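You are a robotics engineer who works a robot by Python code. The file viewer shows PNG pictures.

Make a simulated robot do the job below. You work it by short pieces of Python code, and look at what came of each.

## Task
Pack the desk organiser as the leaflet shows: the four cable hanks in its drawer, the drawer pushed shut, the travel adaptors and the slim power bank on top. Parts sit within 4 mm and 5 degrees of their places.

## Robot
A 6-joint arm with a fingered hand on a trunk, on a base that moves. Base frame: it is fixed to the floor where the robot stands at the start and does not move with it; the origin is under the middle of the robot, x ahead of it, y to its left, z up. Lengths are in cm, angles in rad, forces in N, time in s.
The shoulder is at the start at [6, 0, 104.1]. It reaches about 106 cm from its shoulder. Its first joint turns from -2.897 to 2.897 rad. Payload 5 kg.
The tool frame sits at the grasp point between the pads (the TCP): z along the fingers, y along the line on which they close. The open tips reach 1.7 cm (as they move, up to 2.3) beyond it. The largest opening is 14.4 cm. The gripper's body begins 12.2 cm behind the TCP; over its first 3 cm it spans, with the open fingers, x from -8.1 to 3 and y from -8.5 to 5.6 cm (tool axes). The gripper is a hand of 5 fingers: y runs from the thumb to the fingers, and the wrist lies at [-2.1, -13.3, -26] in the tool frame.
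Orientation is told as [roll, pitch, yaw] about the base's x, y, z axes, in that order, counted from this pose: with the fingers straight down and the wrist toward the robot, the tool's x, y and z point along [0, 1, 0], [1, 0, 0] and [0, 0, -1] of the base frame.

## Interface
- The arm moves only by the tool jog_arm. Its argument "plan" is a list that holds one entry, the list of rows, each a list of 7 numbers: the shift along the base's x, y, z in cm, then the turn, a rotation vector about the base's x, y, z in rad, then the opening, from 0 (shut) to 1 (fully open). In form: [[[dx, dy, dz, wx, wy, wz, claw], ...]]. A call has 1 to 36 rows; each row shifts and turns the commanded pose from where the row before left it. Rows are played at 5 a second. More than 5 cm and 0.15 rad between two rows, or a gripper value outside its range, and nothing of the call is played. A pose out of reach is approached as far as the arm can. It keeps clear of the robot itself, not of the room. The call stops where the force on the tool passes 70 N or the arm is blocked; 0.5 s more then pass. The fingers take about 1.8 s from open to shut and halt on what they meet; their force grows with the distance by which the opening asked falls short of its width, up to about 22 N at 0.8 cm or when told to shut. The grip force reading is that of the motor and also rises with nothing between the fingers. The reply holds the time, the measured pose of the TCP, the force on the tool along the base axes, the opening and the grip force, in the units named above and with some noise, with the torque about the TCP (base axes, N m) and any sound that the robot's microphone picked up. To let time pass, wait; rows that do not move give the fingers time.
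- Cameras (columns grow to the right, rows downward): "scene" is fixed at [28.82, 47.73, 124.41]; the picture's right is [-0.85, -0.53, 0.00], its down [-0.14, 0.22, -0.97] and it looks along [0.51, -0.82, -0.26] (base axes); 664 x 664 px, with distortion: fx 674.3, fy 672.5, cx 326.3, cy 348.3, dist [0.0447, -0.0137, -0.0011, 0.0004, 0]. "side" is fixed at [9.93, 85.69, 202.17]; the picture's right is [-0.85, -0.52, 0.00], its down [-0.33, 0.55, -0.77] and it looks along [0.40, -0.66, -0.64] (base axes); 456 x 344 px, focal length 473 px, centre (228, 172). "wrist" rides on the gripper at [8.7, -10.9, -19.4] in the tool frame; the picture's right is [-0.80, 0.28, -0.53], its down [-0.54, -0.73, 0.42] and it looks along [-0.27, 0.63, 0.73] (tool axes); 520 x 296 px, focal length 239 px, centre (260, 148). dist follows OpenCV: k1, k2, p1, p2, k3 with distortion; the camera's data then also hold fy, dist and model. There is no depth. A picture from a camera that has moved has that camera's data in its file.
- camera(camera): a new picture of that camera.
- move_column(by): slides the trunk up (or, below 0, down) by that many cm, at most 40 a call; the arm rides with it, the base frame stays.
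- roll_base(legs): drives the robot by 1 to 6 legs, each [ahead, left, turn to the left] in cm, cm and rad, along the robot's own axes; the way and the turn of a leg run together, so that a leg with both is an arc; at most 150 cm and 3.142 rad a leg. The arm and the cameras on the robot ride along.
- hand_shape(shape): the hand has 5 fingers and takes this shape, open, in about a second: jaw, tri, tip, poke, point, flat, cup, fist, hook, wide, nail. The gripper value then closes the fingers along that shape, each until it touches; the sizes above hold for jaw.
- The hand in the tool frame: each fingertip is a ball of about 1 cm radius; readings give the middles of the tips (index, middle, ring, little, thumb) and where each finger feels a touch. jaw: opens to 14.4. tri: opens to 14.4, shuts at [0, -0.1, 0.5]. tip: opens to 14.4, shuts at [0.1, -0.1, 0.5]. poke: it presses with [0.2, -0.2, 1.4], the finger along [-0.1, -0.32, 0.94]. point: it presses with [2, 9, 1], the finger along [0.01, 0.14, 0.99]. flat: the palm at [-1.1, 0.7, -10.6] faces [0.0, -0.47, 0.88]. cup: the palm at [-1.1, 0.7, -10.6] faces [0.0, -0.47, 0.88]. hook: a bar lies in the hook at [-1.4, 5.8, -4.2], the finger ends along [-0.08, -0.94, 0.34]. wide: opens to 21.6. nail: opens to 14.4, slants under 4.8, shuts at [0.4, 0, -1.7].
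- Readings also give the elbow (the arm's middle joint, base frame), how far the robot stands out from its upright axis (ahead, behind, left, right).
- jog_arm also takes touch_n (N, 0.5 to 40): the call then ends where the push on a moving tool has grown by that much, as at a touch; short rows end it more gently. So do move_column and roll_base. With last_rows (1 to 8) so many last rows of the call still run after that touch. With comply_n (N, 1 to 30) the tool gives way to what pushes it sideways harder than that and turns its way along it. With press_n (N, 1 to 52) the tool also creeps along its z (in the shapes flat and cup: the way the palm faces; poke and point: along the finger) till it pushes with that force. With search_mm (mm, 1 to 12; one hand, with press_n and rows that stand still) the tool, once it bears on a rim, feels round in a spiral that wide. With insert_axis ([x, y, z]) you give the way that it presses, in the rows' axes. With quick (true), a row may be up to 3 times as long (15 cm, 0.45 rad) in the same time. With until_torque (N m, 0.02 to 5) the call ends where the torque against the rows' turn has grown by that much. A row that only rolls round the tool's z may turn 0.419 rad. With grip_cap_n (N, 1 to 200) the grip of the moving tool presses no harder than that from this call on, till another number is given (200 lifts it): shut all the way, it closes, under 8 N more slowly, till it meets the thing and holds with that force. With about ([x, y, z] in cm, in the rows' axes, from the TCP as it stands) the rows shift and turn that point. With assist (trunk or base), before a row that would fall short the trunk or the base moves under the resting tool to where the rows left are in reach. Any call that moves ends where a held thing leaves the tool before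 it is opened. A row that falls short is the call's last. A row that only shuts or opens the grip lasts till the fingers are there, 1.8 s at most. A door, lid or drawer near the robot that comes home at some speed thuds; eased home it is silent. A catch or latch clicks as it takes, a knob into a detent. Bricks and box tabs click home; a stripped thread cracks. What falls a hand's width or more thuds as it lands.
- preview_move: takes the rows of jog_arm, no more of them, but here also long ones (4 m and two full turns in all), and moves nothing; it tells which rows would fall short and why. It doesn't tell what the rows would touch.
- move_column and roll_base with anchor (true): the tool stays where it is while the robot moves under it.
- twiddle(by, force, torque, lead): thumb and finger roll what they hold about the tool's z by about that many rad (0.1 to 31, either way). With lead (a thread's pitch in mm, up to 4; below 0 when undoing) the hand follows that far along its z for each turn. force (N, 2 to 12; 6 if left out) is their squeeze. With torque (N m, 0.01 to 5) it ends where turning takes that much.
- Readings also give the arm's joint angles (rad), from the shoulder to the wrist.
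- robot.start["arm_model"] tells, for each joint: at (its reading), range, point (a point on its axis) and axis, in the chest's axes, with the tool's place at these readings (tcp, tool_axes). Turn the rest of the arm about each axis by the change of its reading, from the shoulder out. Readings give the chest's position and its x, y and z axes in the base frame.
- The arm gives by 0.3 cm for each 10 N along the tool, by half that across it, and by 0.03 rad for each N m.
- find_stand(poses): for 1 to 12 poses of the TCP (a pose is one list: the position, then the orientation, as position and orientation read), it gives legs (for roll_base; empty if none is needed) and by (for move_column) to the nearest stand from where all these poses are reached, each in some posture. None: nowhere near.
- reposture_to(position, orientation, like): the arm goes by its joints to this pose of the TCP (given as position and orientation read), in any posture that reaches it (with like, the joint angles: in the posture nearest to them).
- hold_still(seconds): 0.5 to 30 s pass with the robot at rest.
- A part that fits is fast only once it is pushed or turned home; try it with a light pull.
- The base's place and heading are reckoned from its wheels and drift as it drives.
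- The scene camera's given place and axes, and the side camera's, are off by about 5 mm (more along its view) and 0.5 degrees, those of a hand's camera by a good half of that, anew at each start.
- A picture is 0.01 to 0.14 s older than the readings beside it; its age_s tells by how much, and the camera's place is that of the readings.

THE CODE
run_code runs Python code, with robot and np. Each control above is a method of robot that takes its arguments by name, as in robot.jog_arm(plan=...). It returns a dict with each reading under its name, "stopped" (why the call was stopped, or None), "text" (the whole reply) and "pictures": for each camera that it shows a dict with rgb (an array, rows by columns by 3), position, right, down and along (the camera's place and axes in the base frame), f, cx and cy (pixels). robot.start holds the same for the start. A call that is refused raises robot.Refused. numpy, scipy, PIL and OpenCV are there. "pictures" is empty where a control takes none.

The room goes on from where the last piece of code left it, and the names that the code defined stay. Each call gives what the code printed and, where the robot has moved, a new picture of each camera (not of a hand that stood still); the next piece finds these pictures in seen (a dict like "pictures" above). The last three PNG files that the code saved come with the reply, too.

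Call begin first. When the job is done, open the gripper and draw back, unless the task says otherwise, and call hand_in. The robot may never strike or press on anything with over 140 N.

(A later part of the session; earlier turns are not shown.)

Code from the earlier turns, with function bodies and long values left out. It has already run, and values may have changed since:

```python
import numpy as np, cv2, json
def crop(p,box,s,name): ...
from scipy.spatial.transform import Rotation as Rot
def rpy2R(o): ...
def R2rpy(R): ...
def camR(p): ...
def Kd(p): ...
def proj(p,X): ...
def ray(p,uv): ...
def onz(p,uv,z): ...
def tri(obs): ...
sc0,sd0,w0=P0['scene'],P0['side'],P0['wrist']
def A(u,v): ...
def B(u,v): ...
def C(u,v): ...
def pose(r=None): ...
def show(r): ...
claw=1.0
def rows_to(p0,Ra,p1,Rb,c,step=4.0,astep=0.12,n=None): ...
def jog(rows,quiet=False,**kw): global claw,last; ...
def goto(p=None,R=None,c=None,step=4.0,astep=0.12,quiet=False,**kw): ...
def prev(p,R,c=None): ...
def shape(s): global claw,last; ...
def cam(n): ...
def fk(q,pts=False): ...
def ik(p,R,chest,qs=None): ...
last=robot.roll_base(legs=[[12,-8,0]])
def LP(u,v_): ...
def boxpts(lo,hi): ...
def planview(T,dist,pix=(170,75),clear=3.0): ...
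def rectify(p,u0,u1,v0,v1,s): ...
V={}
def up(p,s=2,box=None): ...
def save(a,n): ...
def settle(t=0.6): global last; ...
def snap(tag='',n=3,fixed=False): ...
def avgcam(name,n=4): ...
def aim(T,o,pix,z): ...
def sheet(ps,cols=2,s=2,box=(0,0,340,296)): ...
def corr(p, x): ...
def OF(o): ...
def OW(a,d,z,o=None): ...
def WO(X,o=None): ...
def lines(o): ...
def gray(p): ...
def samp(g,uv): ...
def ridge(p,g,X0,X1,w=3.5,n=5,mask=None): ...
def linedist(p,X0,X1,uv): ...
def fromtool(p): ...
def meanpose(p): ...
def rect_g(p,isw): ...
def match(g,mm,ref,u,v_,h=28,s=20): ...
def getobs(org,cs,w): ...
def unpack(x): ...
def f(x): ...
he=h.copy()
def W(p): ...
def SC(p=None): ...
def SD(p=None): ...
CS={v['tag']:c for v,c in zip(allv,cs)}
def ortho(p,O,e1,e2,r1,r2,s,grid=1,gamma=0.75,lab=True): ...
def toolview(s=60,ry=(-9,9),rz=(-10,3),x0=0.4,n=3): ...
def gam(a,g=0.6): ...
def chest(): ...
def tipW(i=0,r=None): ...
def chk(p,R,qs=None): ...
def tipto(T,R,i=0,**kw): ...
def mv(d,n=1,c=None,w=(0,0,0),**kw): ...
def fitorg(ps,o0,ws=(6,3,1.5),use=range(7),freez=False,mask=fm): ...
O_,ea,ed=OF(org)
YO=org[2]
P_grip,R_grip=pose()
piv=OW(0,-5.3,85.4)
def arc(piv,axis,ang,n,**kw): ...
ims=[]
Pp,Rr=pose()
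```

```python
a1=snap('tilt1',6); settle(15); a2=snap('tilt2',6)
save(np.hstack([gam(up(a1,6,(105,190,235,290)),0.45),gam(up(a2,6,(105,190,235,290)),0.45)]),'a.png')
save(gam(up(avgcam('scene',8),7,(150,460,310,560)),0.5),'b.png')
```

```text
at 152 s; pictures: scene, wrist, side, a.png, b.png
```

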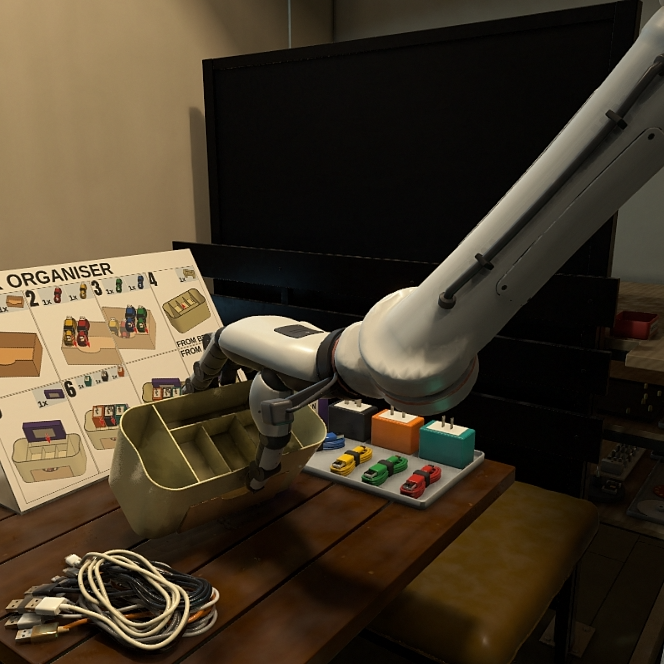

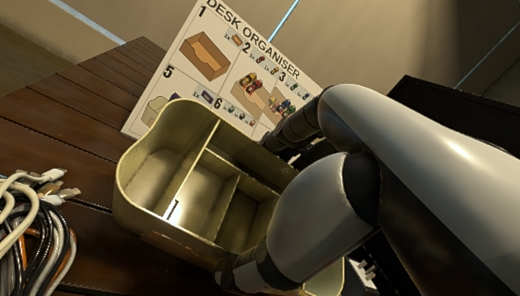

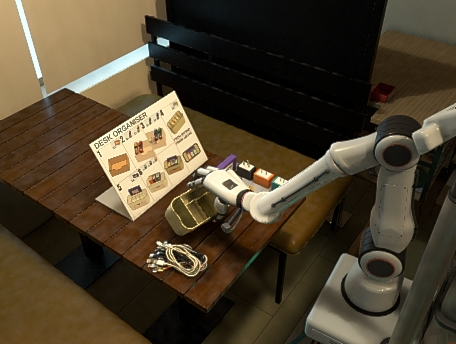

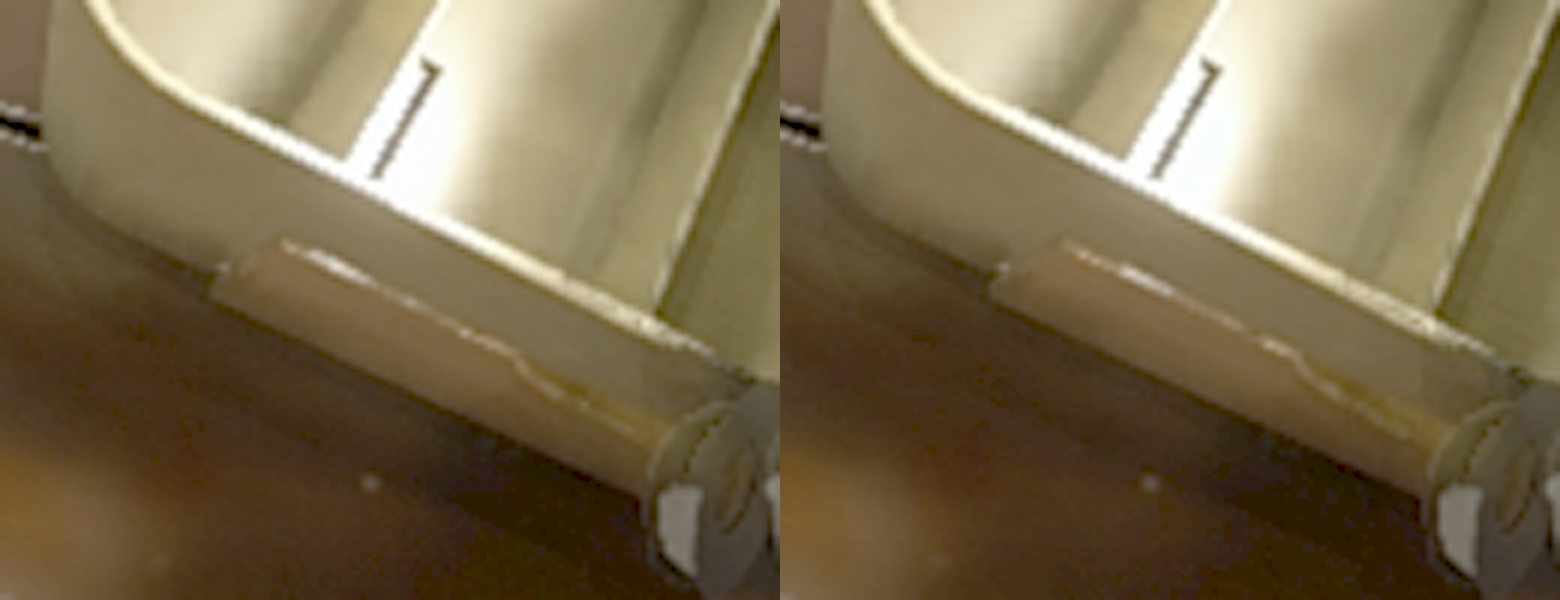

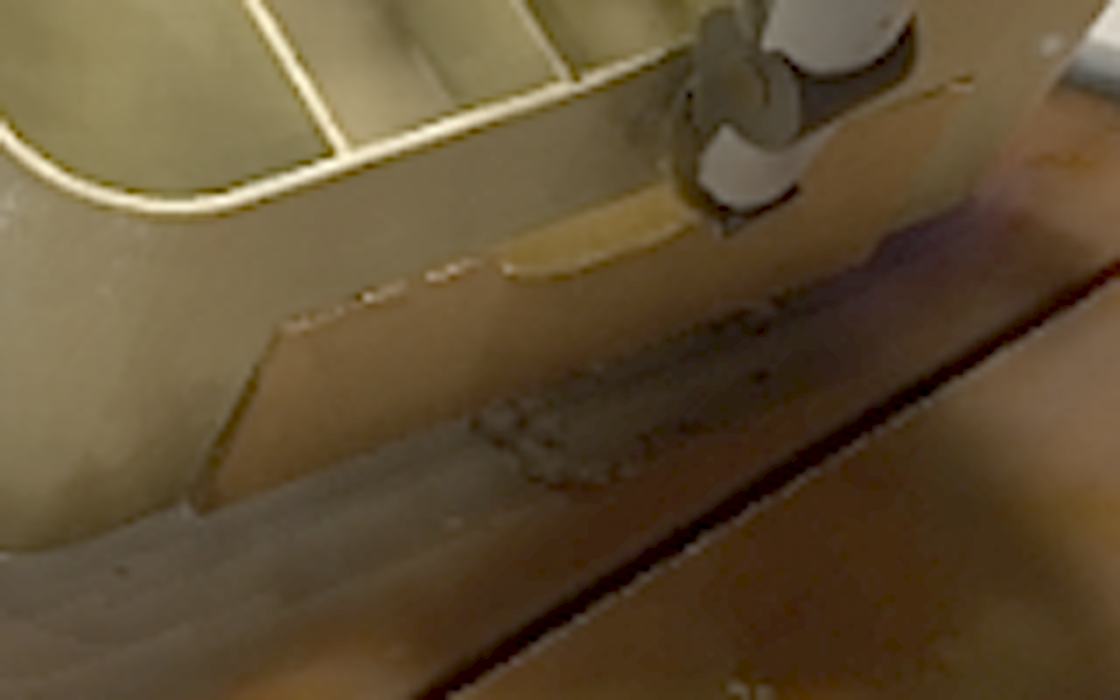

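```python
Pp,Rr=pose()
edge_t=R_grip.T@(OW(0,-5.5,85.3)-P_grip)   # drawer front lower edge in tool frame
print('edge now',WO(Pp+Rr@edge_t))
for sh in (0,3,5):
  for dy in (0,-0.15):
    qs=np.array(last['joint angles']); s=''
    for th in (0.6,0.75,0.9,1.05):
        R=rpy2R([0,-th,YO+dy]); p=OW(0,-4.5+sh,85.9)-R@edge_t
        qs,e=ik(p,R,chest(),qs); s+='%s %.1f '%(qs[[3,4,5,6]].round(2),e)
    print(sh,dy,s)
```

```text
edge now [ 0.067 -4.535 85.902]
0 0 [ 2.46 -2.53  0.81  2.42] 0.0 [ 2.56 -2.74  1.13  2.49] 0.0 [ 2.57 -2.81  1.49  2.44] 1.5 [ 2.57 -2.86  1.83  2.38] 2.3 
0 -0.15 [ 2.4  -2.28  0.96  2.24] 0.0 [ 2.48 -2.49  1.24  2.34] 0.0 [ 2.53 -2.65  1.56  2.37] 0.0 [ 2.54 -2.81  1.9   2.35] 0.0 
3 0 [ 2.39 -2.57  0.78  2.45] 0.0 [ 2.49 -2.78  1.09  2.52] 0.0 [ 2.53 -2.86  1.41  2.48] 0.8 [ 2.54 -2.86  1.7   2.41] 2.4 
3 -0.15 [ 2.33 -2.31  0.92  2.25] 0.0 [ 2.42 -2.52  1.2   2.35] 0.0 [ 2.47 -2.69  1.51  2.38] 0.0 [ 2.48 -2.85  1.86  2.35] 0.0 
5 0 [ 2.33 -2.59  0.76  2.46] 0.0 [ 2.43 -2.8   1.07  2.53] 0.0 [ 2.48 -2.86  1.38  2.48] 1.0 [ 2.49 -2.86  1.65  2.41] 2.6 
5 -0.15 [ 2.28 -2.32  0.89  2.26] 0.0 [ 2.37 -2.54  1.17  2.36] 0.0 [ 2.42 -2.71  1.48  2.39] 0.0 [ 2.44 -2.86  1.81  2.36] 0.1
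at 152 s; pictures: none, as the robot has not moved
```

```python
def about_to(pt_tool,T,R,n,**kw):
    p0,Ra=pose(); T0=p0+Ra@pt_tool; w=Rot.from_matrix(R@Ra.T).as_rotvec(); rows=[]; p=p0
    for i in range(1,n+1):
        Ri=Rot.from_rotvec(w*i/n).as_matrix()@Ra; pi=T0+(np.array(T)-T0)*i/n-Ri@pt_tool
        rows.append([*map(float,pi-p),*map(float,w/n),claw]); p=pi
    return jog(rows,**kw)
ims=[];ims2=[]
for th in (0.75,0.9):
    about_to(edge_t,OW(0,-3.5,85.85),rpy2R([0,-th,YO-0.13]),10,quiet=True,touch_n=6); settle(1); show(last); print(last['joint angles'])
    ims.append(gam(up(avgcam('scene'),3,(80,340,340,570)))); ims2.append(gam(up(snap('t'),6,(105,190,235,290)),0.45))
save(np.vstack([np.hstack(ims),np.hstack(ims2)]),'a.png')
```

```text
t 155.0 pos [74.66, -6.18, 95.9] ori [0.0, -0.749, -0.426] F [-0.2, 0.6, -1.6] T [0.01, 0.03, 0.0] w 11.76 gf 10.2 stop None
   | mean force: [0.11, 0.12, -1.95]
   | touch: [[0.89, 5.37, -1.4], -, -, -, [0.07, -5.73, 0.04]]
[-0.353, 0.113, 0.0, 2.475, -2.532, 1.208, 2.363]
t 158.9 pos [73.43, -5.5, 95.82] ori [0.004, -0.902, -0.431] F [0.5, 0.1, -1.6] T [0.0, 0.04, 0.0] w 11.76 gf 10.1 stop None
   | mean force: [-0.16, -0.01, -1.94]
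   | touch: [[0.88, 5.4, -1.39], -, -, -, [-0.02, -5.69, 0.14]]
[-0.414, 0.22, 0.0, 2.524, -2.698, 1.532, 2.389]
at 159 s; pictures: scene, wrist, side, a.png
```

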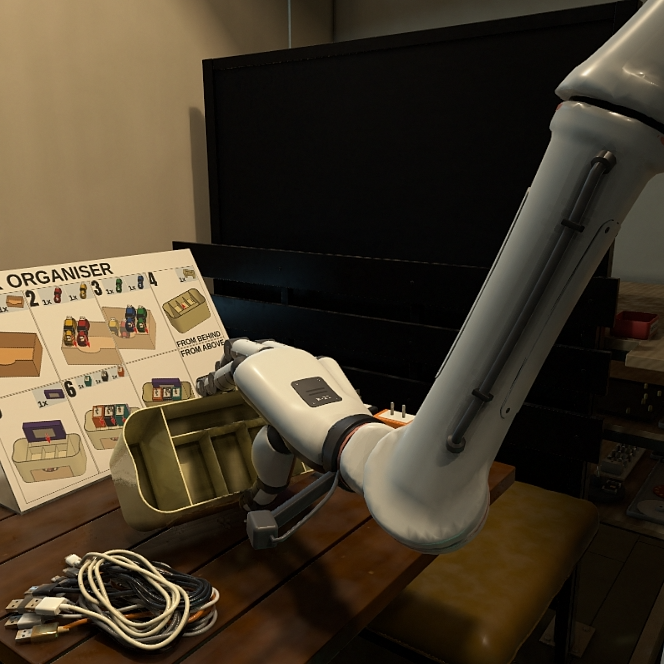

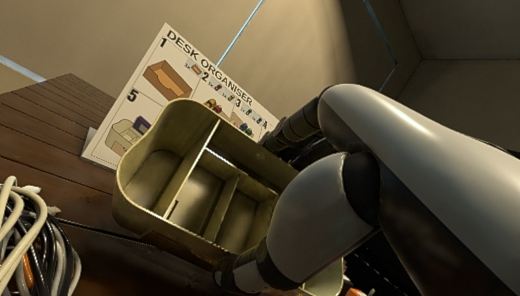

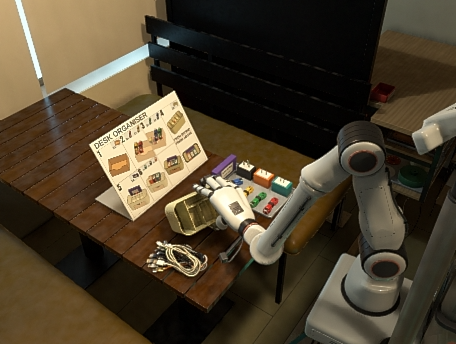

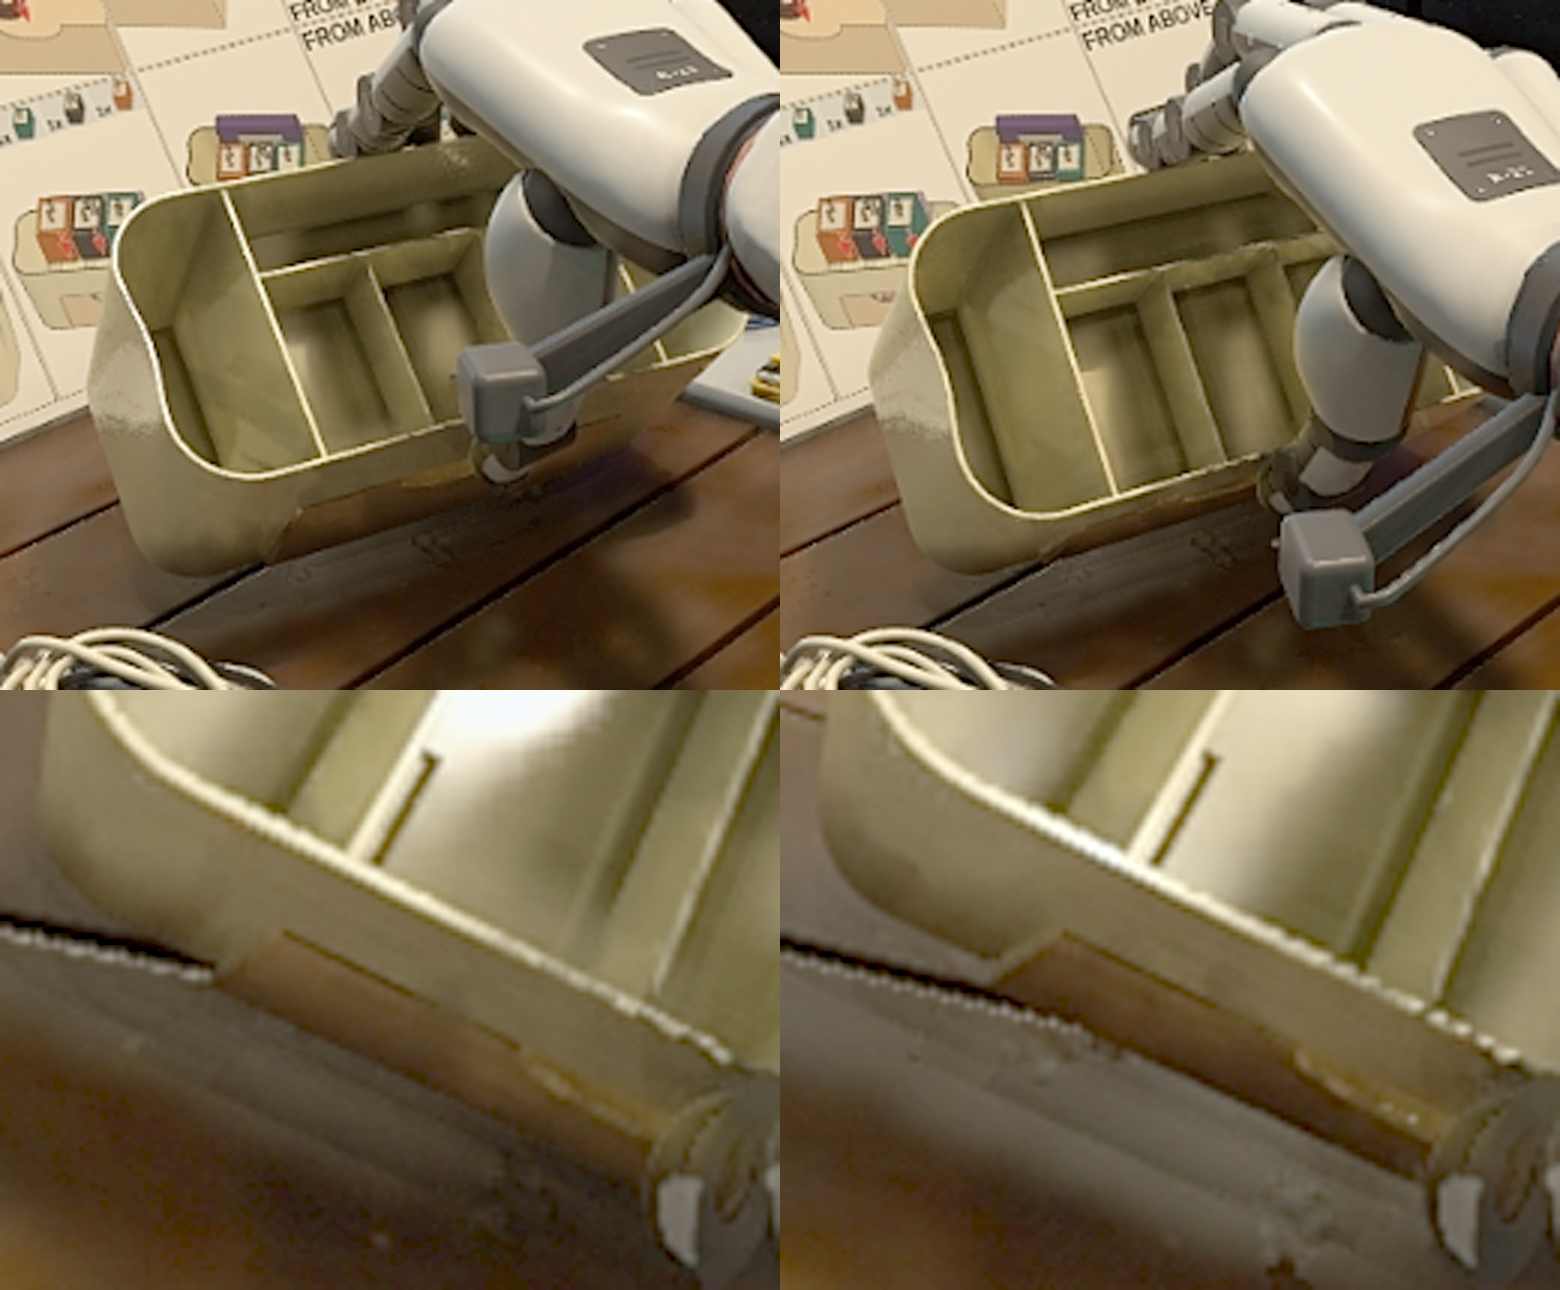

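```python
about_to(edge_t,OW(0,-6.3,85.8),rpy2R([0,-0.42,YO]),16,quiet=True,touch_n=6)
jog([[0,0,0,0,0,0,0.6]]*4,grip_cap_n=16,quiet=True); settle(1); show(last)
def edge(): 
    Pp,Rr=pose(); return WO(Pp+Rr@edge_t)
def meanF(r=None):
    r=r or last
    for l in r['text'].split('\n'):
        if l.startswith('mean force'): return np.array(json.loads(l.split(':')[1]))
def FO(F): return np.array([F@ea,F@ed,F[2]])
print(edge())
r=mv([0,0,-1.2],20,touch_n=3); settle(1); print(edge(),FO(meanF()))
save(gam(up(avgcam('scene',6),6,(100,440,310,570)),0.5),'a.png')
```

```text
t 165.0 pos [75.08, -6.32, 95.89] ori [-0.002, -0.419, -0.305] F [0.9, 0.3, -1.5] T [0.01, 0.0, 0.0] w 11.62 gf 16.1 stop None
   | mean force: [-0.03, 0.08, -1.95]
   | touch: [[0.87, 5.39, -1.25], [-1.69, 5.41, 0.5], -, -, [0.12, -5.56, 0.28]]
[-0.147 -6.441 85.743]
t 169.0 pos [75.15, -6.32, 94.84] ori [-0.004, -0.419, -0.302] F [0.4, 0.7, -1.1] T [-0.02, 0.04, 0.0] w 11.57 gf 15.7 stop stopped in row 18: the force on the tool changed by as much as was asked; the commanded pose now lies on the row's line, as far along as the tool got
   | touch: [[0.95, 5.43, -1.29], [-1.51, 5.36, 0.52], -, -, [0.03, -5.58, 0.26]]
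   | joints allow a turn about the tool's z of: [3.142, -0.175]
   | stopped in row 18: the force on the tool changed by as much as was asked; the commanded pose now lies on the row's line, as far along as the tool got
[-0.145 -6.374 84.693] [-0.038  0.124 -0.77 ]
at 170 s; pictures: scene, wrist, side, a.png
```

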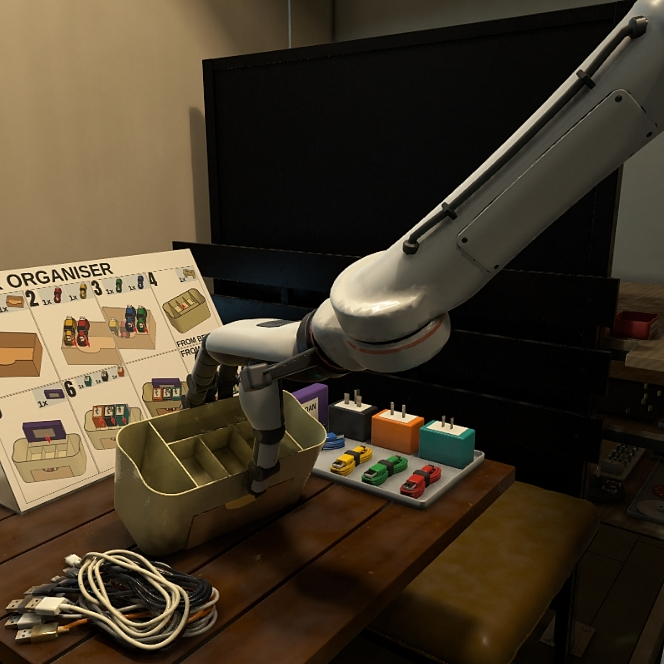

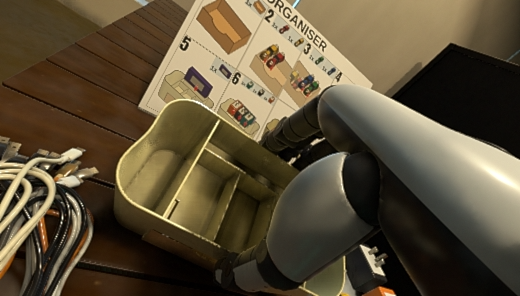

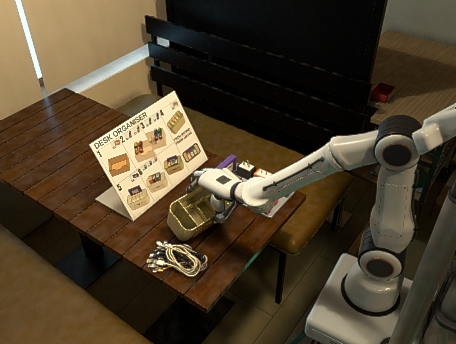

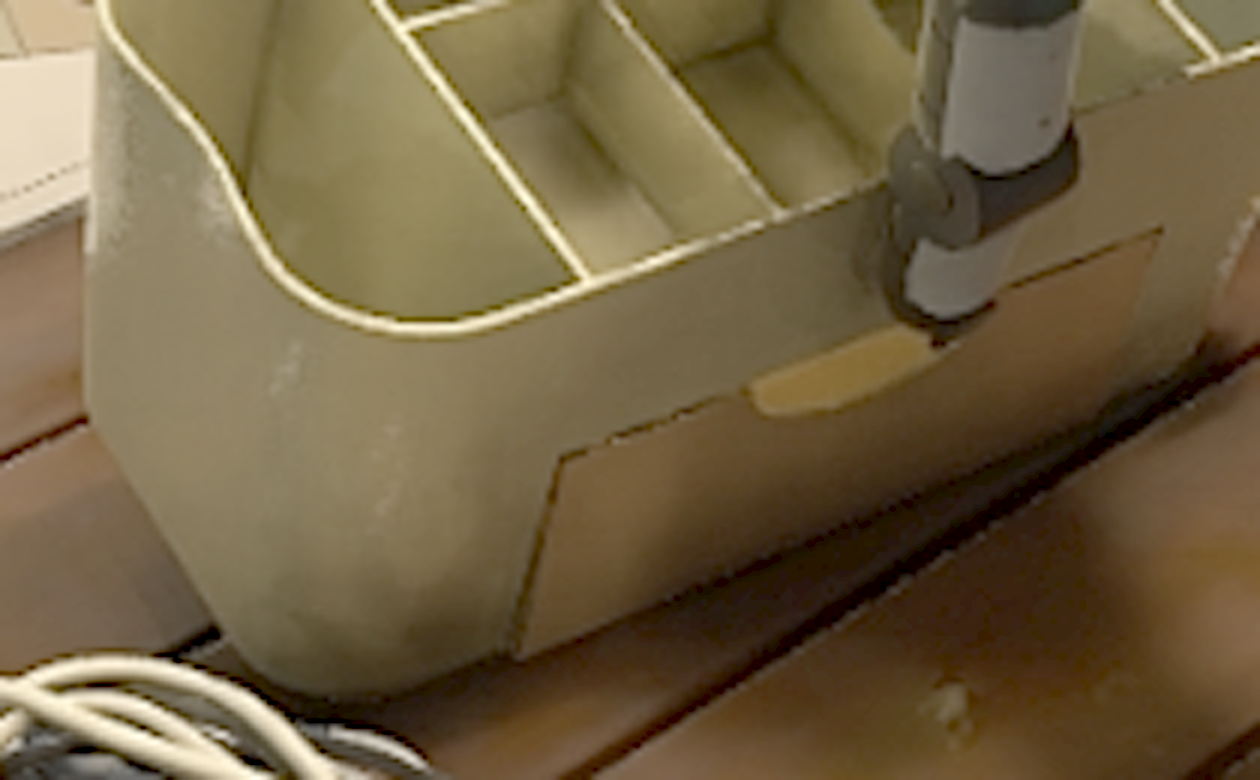

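```python
def stepF(d,n=3,hold=3,**kw):
    d=np.array(d,float)/n
    r=jog([[*map(float,d),0,0,0,claw]]*n+[[0,0,0,0,0,0,claw]]*hold,quiet=True,**kw)
    F=meanF(); 
    return FO(F if F is not None else np.array(r['ft_force']))
for i in range(4):
    F=stepF([0,0,-0.08]); print(edge(),F)
    if F[2]>2.5: break
for i in range(6):
    F=stepF(ed*0.25); print(edge(),F,'mu',round(-F[1]/(F[2]+1.95),2))
save(gam(up(avgcam('scene',6),6,(100,440,310,570)),0.5),'a.png')
```

```text
[-0.164 -6.416 84.683] [-0.357  0.036  2.01 ]
[-0.155 -6.417 84.666] [-1.973 -0.797  4.77 ]
[ 0.067 -6.181 84.762] [ 0.288 -1.544  3.29 ] mu 0.29
[-0.076 -6.184 84.722] [-0.368 -1.893  3.85 ] mu 0.33
[-0.069 -5.888 84.765] [ 0.028 -1.99   4.26 ] mu 0.32
[-0.11  -5.572 84.744] [ 0.511 -1.621  5.09 ] mu 0.23
[-0.166 -5.352 84.75 ] [ 0.547 -1.16   3.17 ] mu 0.23
[-0.058 -5.181 84.884] [ 0.492 -2.339  5.67 ] mu 0.31
at 180 s; pictures: scene, wrist, side, a.png
```

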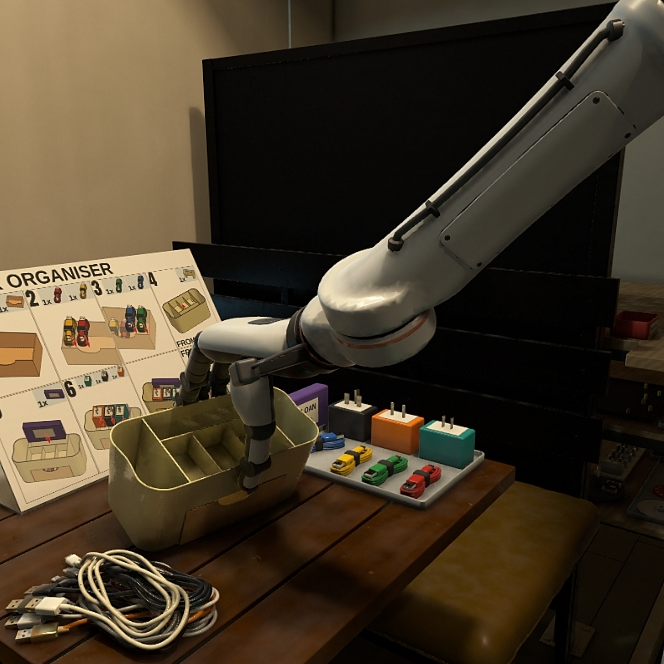

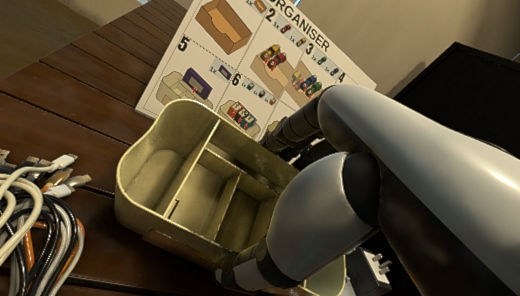

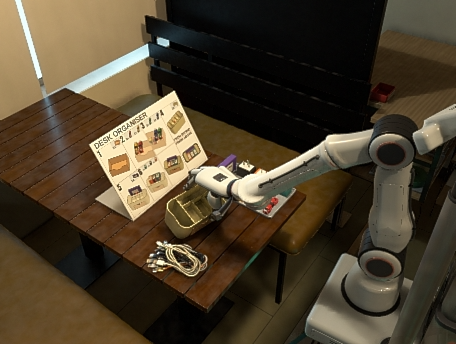

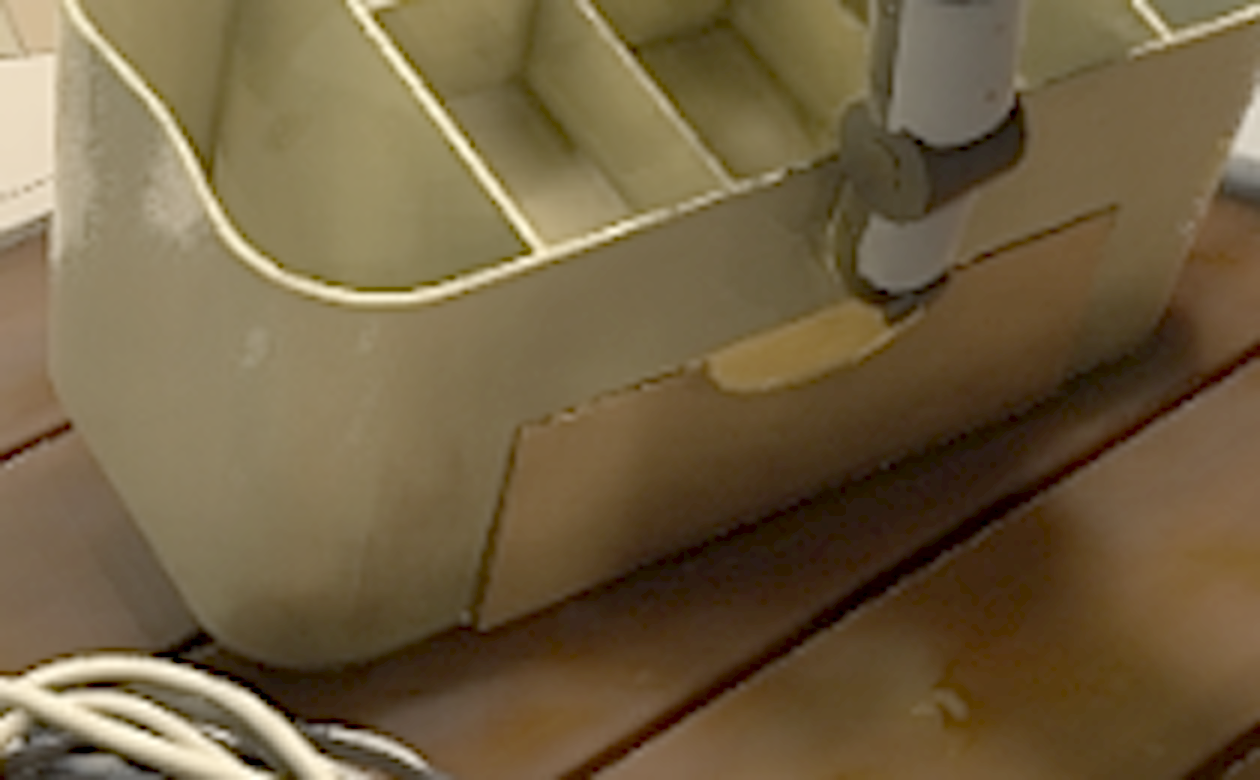

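```python
mv([0,0,2.0],6,quiet=True)
about_to(edge_t,OW(0,-6,88),rpy2R([0,-0.2,YO]),8,quiet=True); settle(); show(last)
sdc=CS['sd']; w0c=corr(w0,he)
save(np.hstack([gam(up(sd0,6,(140,225,260,325))),gam(up(w0,5,(0,20,180,140)))]),'a.png')
print(onz(sdc,(204.5,311),85),onz(w0c,(22,93),85))
for uv in [(208,262),(200,276),(185,277),(147,262),(160,241),(195,248)]: print(onz(sdc,uv,86))
for yaw in (-0.5,-0.65,-0.85):
    R=rpy2R([0,-0.2,yaw]); q=chk(np.array([56,21.5,93.3]),R); J=fk(q,True)[2]+chest(); print(J[2:].round(0),np.linalg.norm(J-sc0['position'],axis=1).round(0))
```

```text
t 184.6 pos [77.58, -7.32, 97.5] ori [0.001, -0.203, -0.296] F [-0.8, -0.5, -1.8] T [0.01, 0.02, -0.01] w 11.72 gf 16.0 stop None
   | mean force: [-0.29, 0.15, -1.63]
   | touch: [[0.88, 5.53, -1.28], [-1.63, 5.39, 0.55], -, -, [-0.03, -5.5, 0.42]]
[56.601 21.838 85.   ] [55.857 20.207 85.   ]
[65.028  6.975 86.   ]
[64.155 12.786 86.   ]
[67.854 15.449 86.   ]
[81.422 16.828 86.   ]
[83.295  7.725 86.   ]
[71.763  4.308 86.   ]
[56.  21.5 93.3] [ 0.  -0.2 -0.5] [-1.05  0.11  2.14 -1.35  1.33  1.73] err 0.00
[[ 22.  -1. 139.]
 [ 28.  10. 134.]
 [ 39.  28. 116.]
 [ 44.  26. 112.]] [68. 60. 52. 39. 23. 29.]
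[56.  21.5 93.3] [ 0.   -0.2  -0.65] [-1.05  0.18  2.06 -1.33  1.46  1.74] err 0.00
[[ 23.   1. 138.]
 [ 29.  12. 133.]
 [ 40.  31. 116.]
 [ 44.  28. 112.]] [68. 60. 49. 37. 22. 28.]
[56.  21.5 93.3] [ 0.   -0.2  -0.85] [-1.04  0.27  1.94 -1.3   1.64  1.75] err 0.00
[[ 25.   3. 137.]
 [ 31.  14. 133.]
 [ 42.  34. 116.]
 [ 46.  30. 112.]] [68. 60. 47. 34. 21. 28.]
at 185 s; pictures: scene, wrist, side, a.png
```

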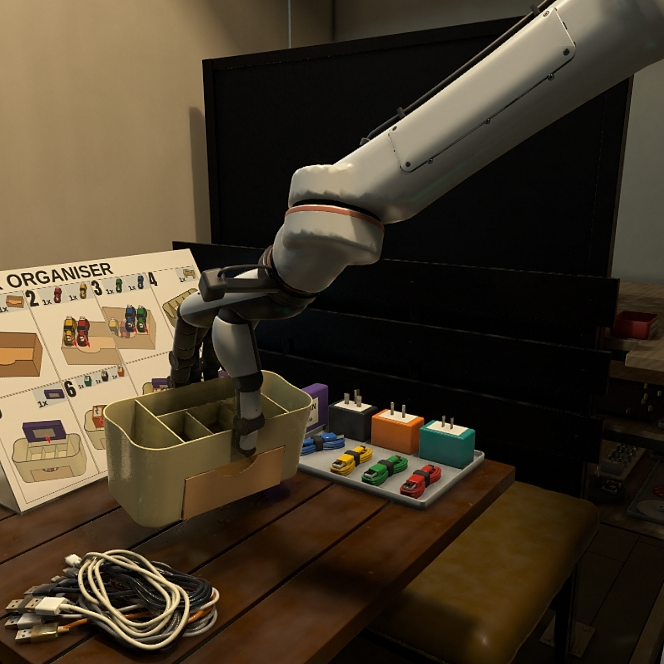

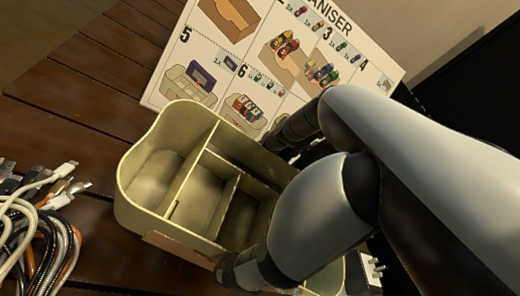

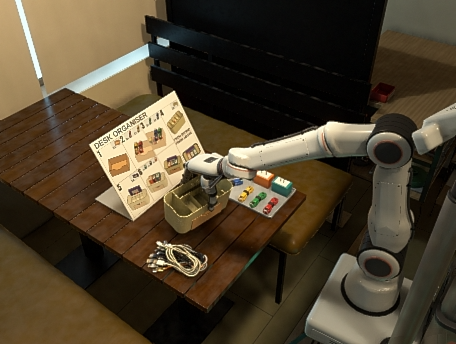

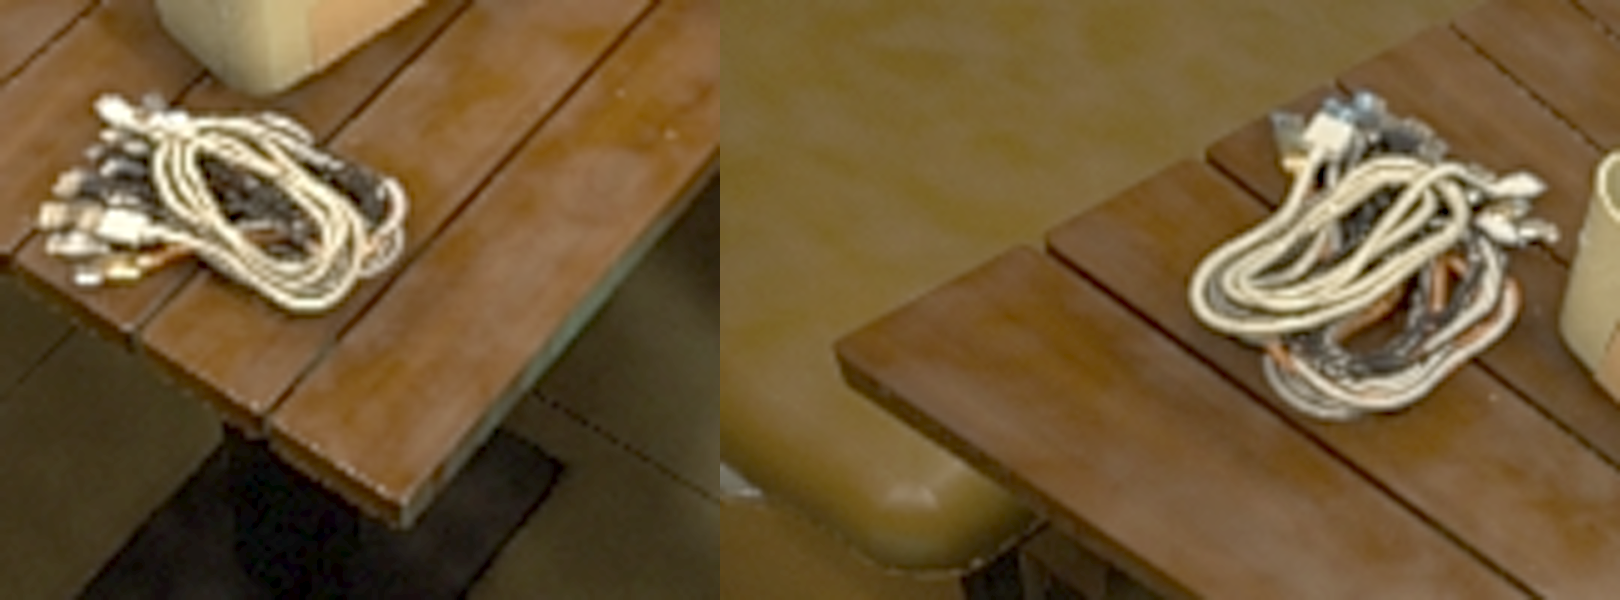

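```python
c1=onz(sdc,(207.2,308.8),85);c2=onz(w0c,(23,89),85);print(c1,c2)
C0=(c1+c2)/2
under_t=R_grip.T@(OW(0,0.3,85.55)-P_grip)
Rk=rpy2R([0,-0.2,-0.68])
mv([0,0,4],4,quiet=True)
about_to(under_t,[63,2,93],rpy2R([0,-0.2,-0.5]),12,quiet=True)
about_to(under_t,C0+[0,0,7.5],Rk,14,quiet=True)
about_to(under_t,C0+[0,0,2],Rk,8,touch_n=3); settle(); show(last)
v=W(snap('corner'))
save(gam(up(avgcam('side'),6,(140,225,290,344))),'a.png')
save(gam(up(v,3,(0,0,400,296))),'b.png')
```

```text
[56.338 20.824 85.   ] [56.621 20.686 85.   ]
t 194.6 pos [55.16, 22.03, 94.86] ori [-0.001, -0.196, -0.676] F [0.4, -0.6, -1.2] T [0.0, 0.02, 0.0] w 11.85 gf 15.7 stop None
   | touch: [[1.0, 5.55, -1.3], [-1.46, 5.39, 0.47], -, -, [0.12, -5.52, 0.41]]
   | joints allow a turn about the tool's z of: [2.269, -1.222]
t 195.2 pos [55.15, 22.02, 94.9] ori [0.001, -0.196, -0.676] F [0.7, -1.0, -2.4] T [-0.01, 0.03, 0.01] w 11.85 gf 16.4 stop None
   | mean force: [0.01, 0.15, -1.56]
   | touch: [[0.86, 5.52, -1.24], [-1.53, 5.43, 0.44], -, -, [0.1, -5.55, 0.42]]
at 196 s; pictures: scene, wrist, side, a.png, b.png
```

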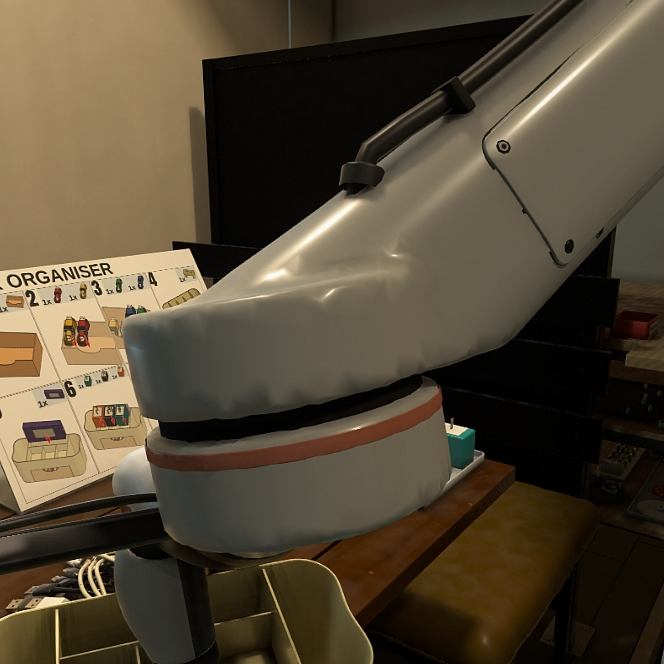

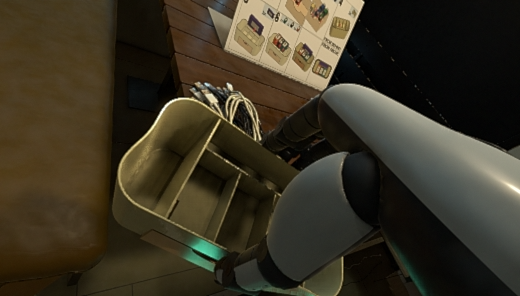

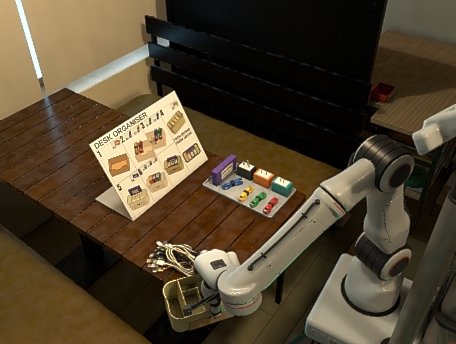

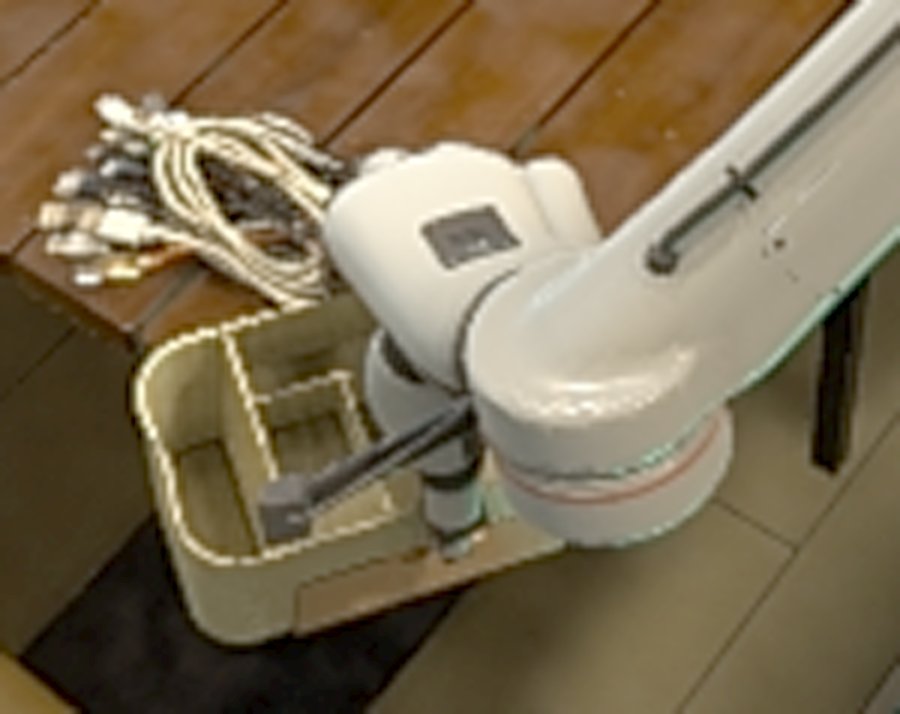

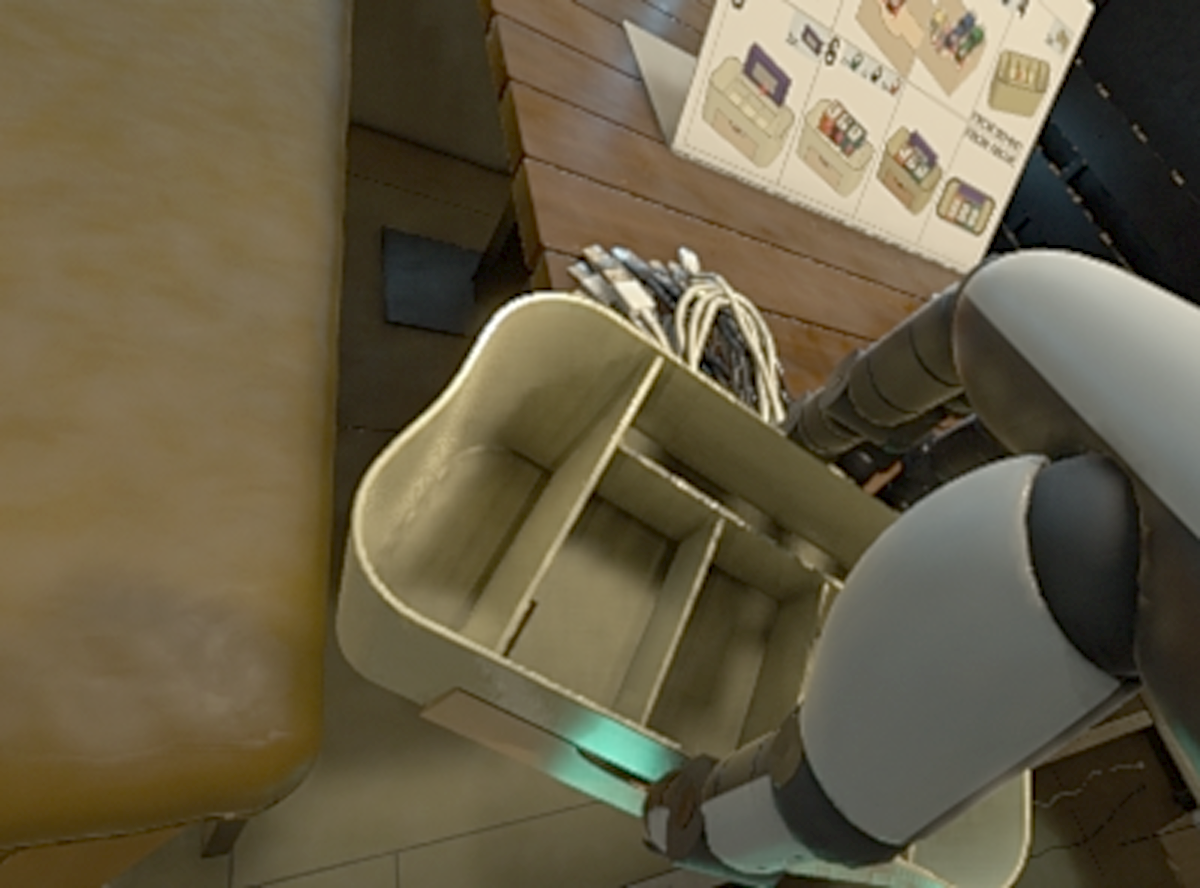

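```python
def und():
    Pp,Rr=pose(); return Pp+Rr@under_t
def FT(): 
    F=meanF(); Pp,Rr=pose(); return Rr.T@(F+[0,0,1.9])
mv([0,0,-1.2],4,touch_n=2,quiet=True)
r=mv([0,0,-1.5],20,touch_n=2.5); settle(0.8); print(und(),FT(),last['wrist_torque'])
Pp,Rr=pose()
if r['stopped']:
    jog([[0,0,0,0,0,0,claw]]*6,press_n=4,quiet=True); settle(0.6); print(und(),FT(),last['wrist_torque'])
    for i in range(3):
        jog([[*map(float,Rr[:,1]*0.07),0,0,0,claw]]*5,press_n=4,quiet=True); settle(0.6); print(und(),FT(),last['wrist_torque'])
v=snap('corner2')
save(gam(up(v,6,(105,190,235,290)),0.45),'a.png')
```

```text
t 200.1 pos [54.95, 22.05, 92.91] ori [0.001, -0.196, -0.676] F [0.3, 0.6, -0.4] T [-0.02, 0.04, 0.0] w 11.69 gf 16.2 stop stopped in row 13: the force on the tool changed by as much as was asked; the commanded pose now lies on the row's line, as far along as the tool got
   | touch: [[0.91, 5.53, -1.29], [-1.5, 5.42, 0.61], -, -, [-0.02, -5.53, 0.33]]
   | joints allow a turn about the tool's z of: [2.269, -1.222]
   | stopped in row 13: the force on the tool changed by as much as was asked; the commanded pose now lies on the row's line, as far along as the tool got
[56.271 20.927 84.793] [ 0.213 -0.188 -1.638] [0.02, 0.02, -0.01]
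[56.272 20.927 84.771] [ 0.817 -0.504 -3.709] [0.01, 0.0, 0.02]
[56.556 20.646 84.946] [ 0.215 -1.547 -5.15 ] [0.13, 0.13, 0.02]
[56.947 20.463 85.031] [-0.082 -0.683 -4.885] [0.07, 0.06, 0.03]
[57.107 20.317 85.036] [-0.374 -1.191 -4.48 ] [0.04, 0.11, -0.04]
at 209 s; pictures: scene, wrist, side, a.png
```

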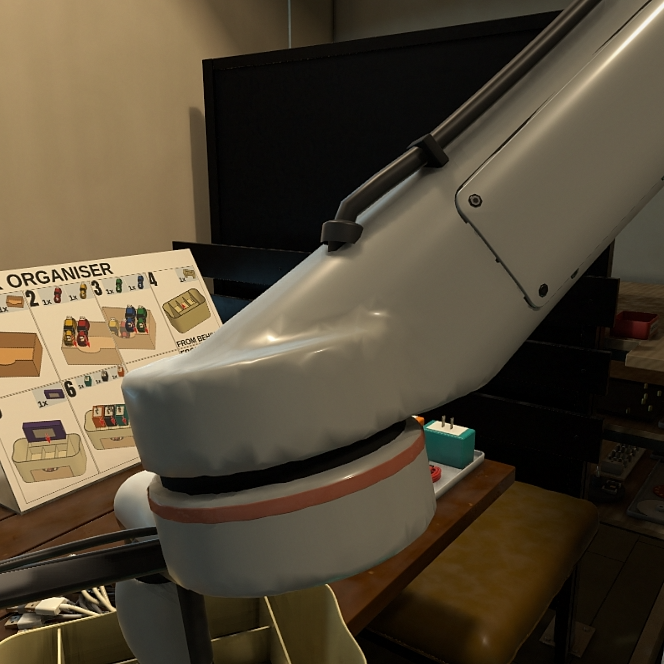

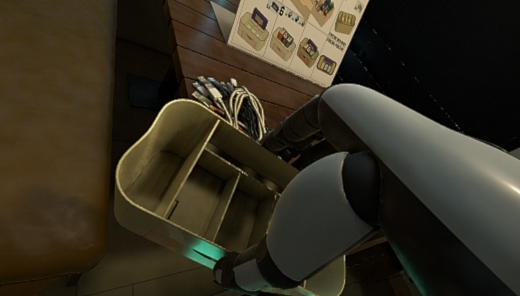

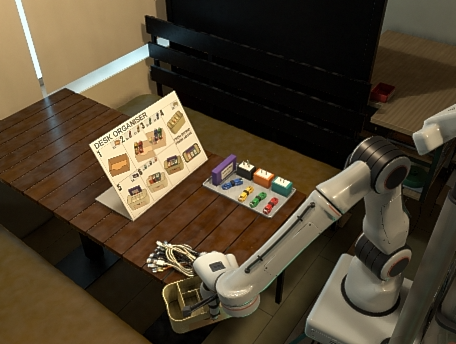

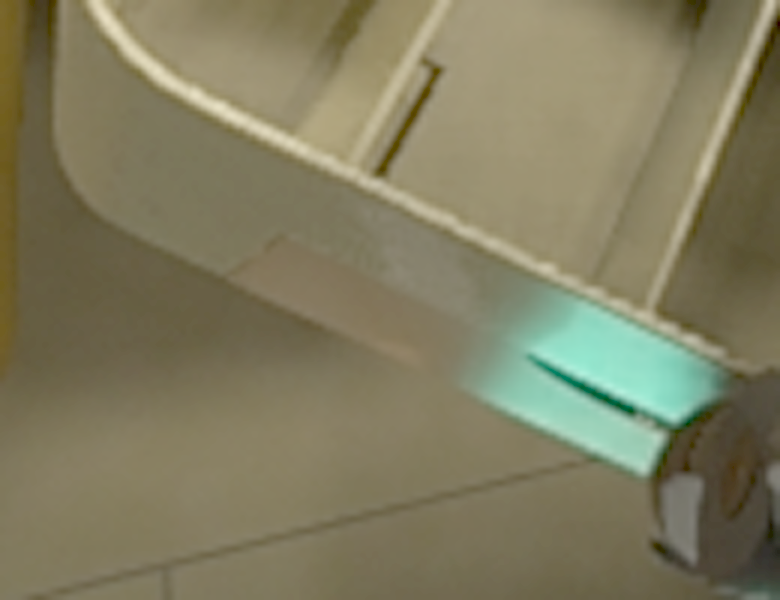

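```python
Pp,Rr=pose()
mv(-Rr[:,2]*0.8,8,quiet=True); settle(1); print(und(),FT())
v3=snap('corner3',6)
save(np.vstack([np.hstack([gam(up(V[k],7,(125,210,235,285)),0.45) for k in kk]) for kk in (('corner','corner2'),('corner3','tilt1'))]),'a.png')
```

```text
[57.135 20.219 85.803] [-0.142 -0.135  0.014]
at 213 s; pictures: scene, wrist, side, a.png
```

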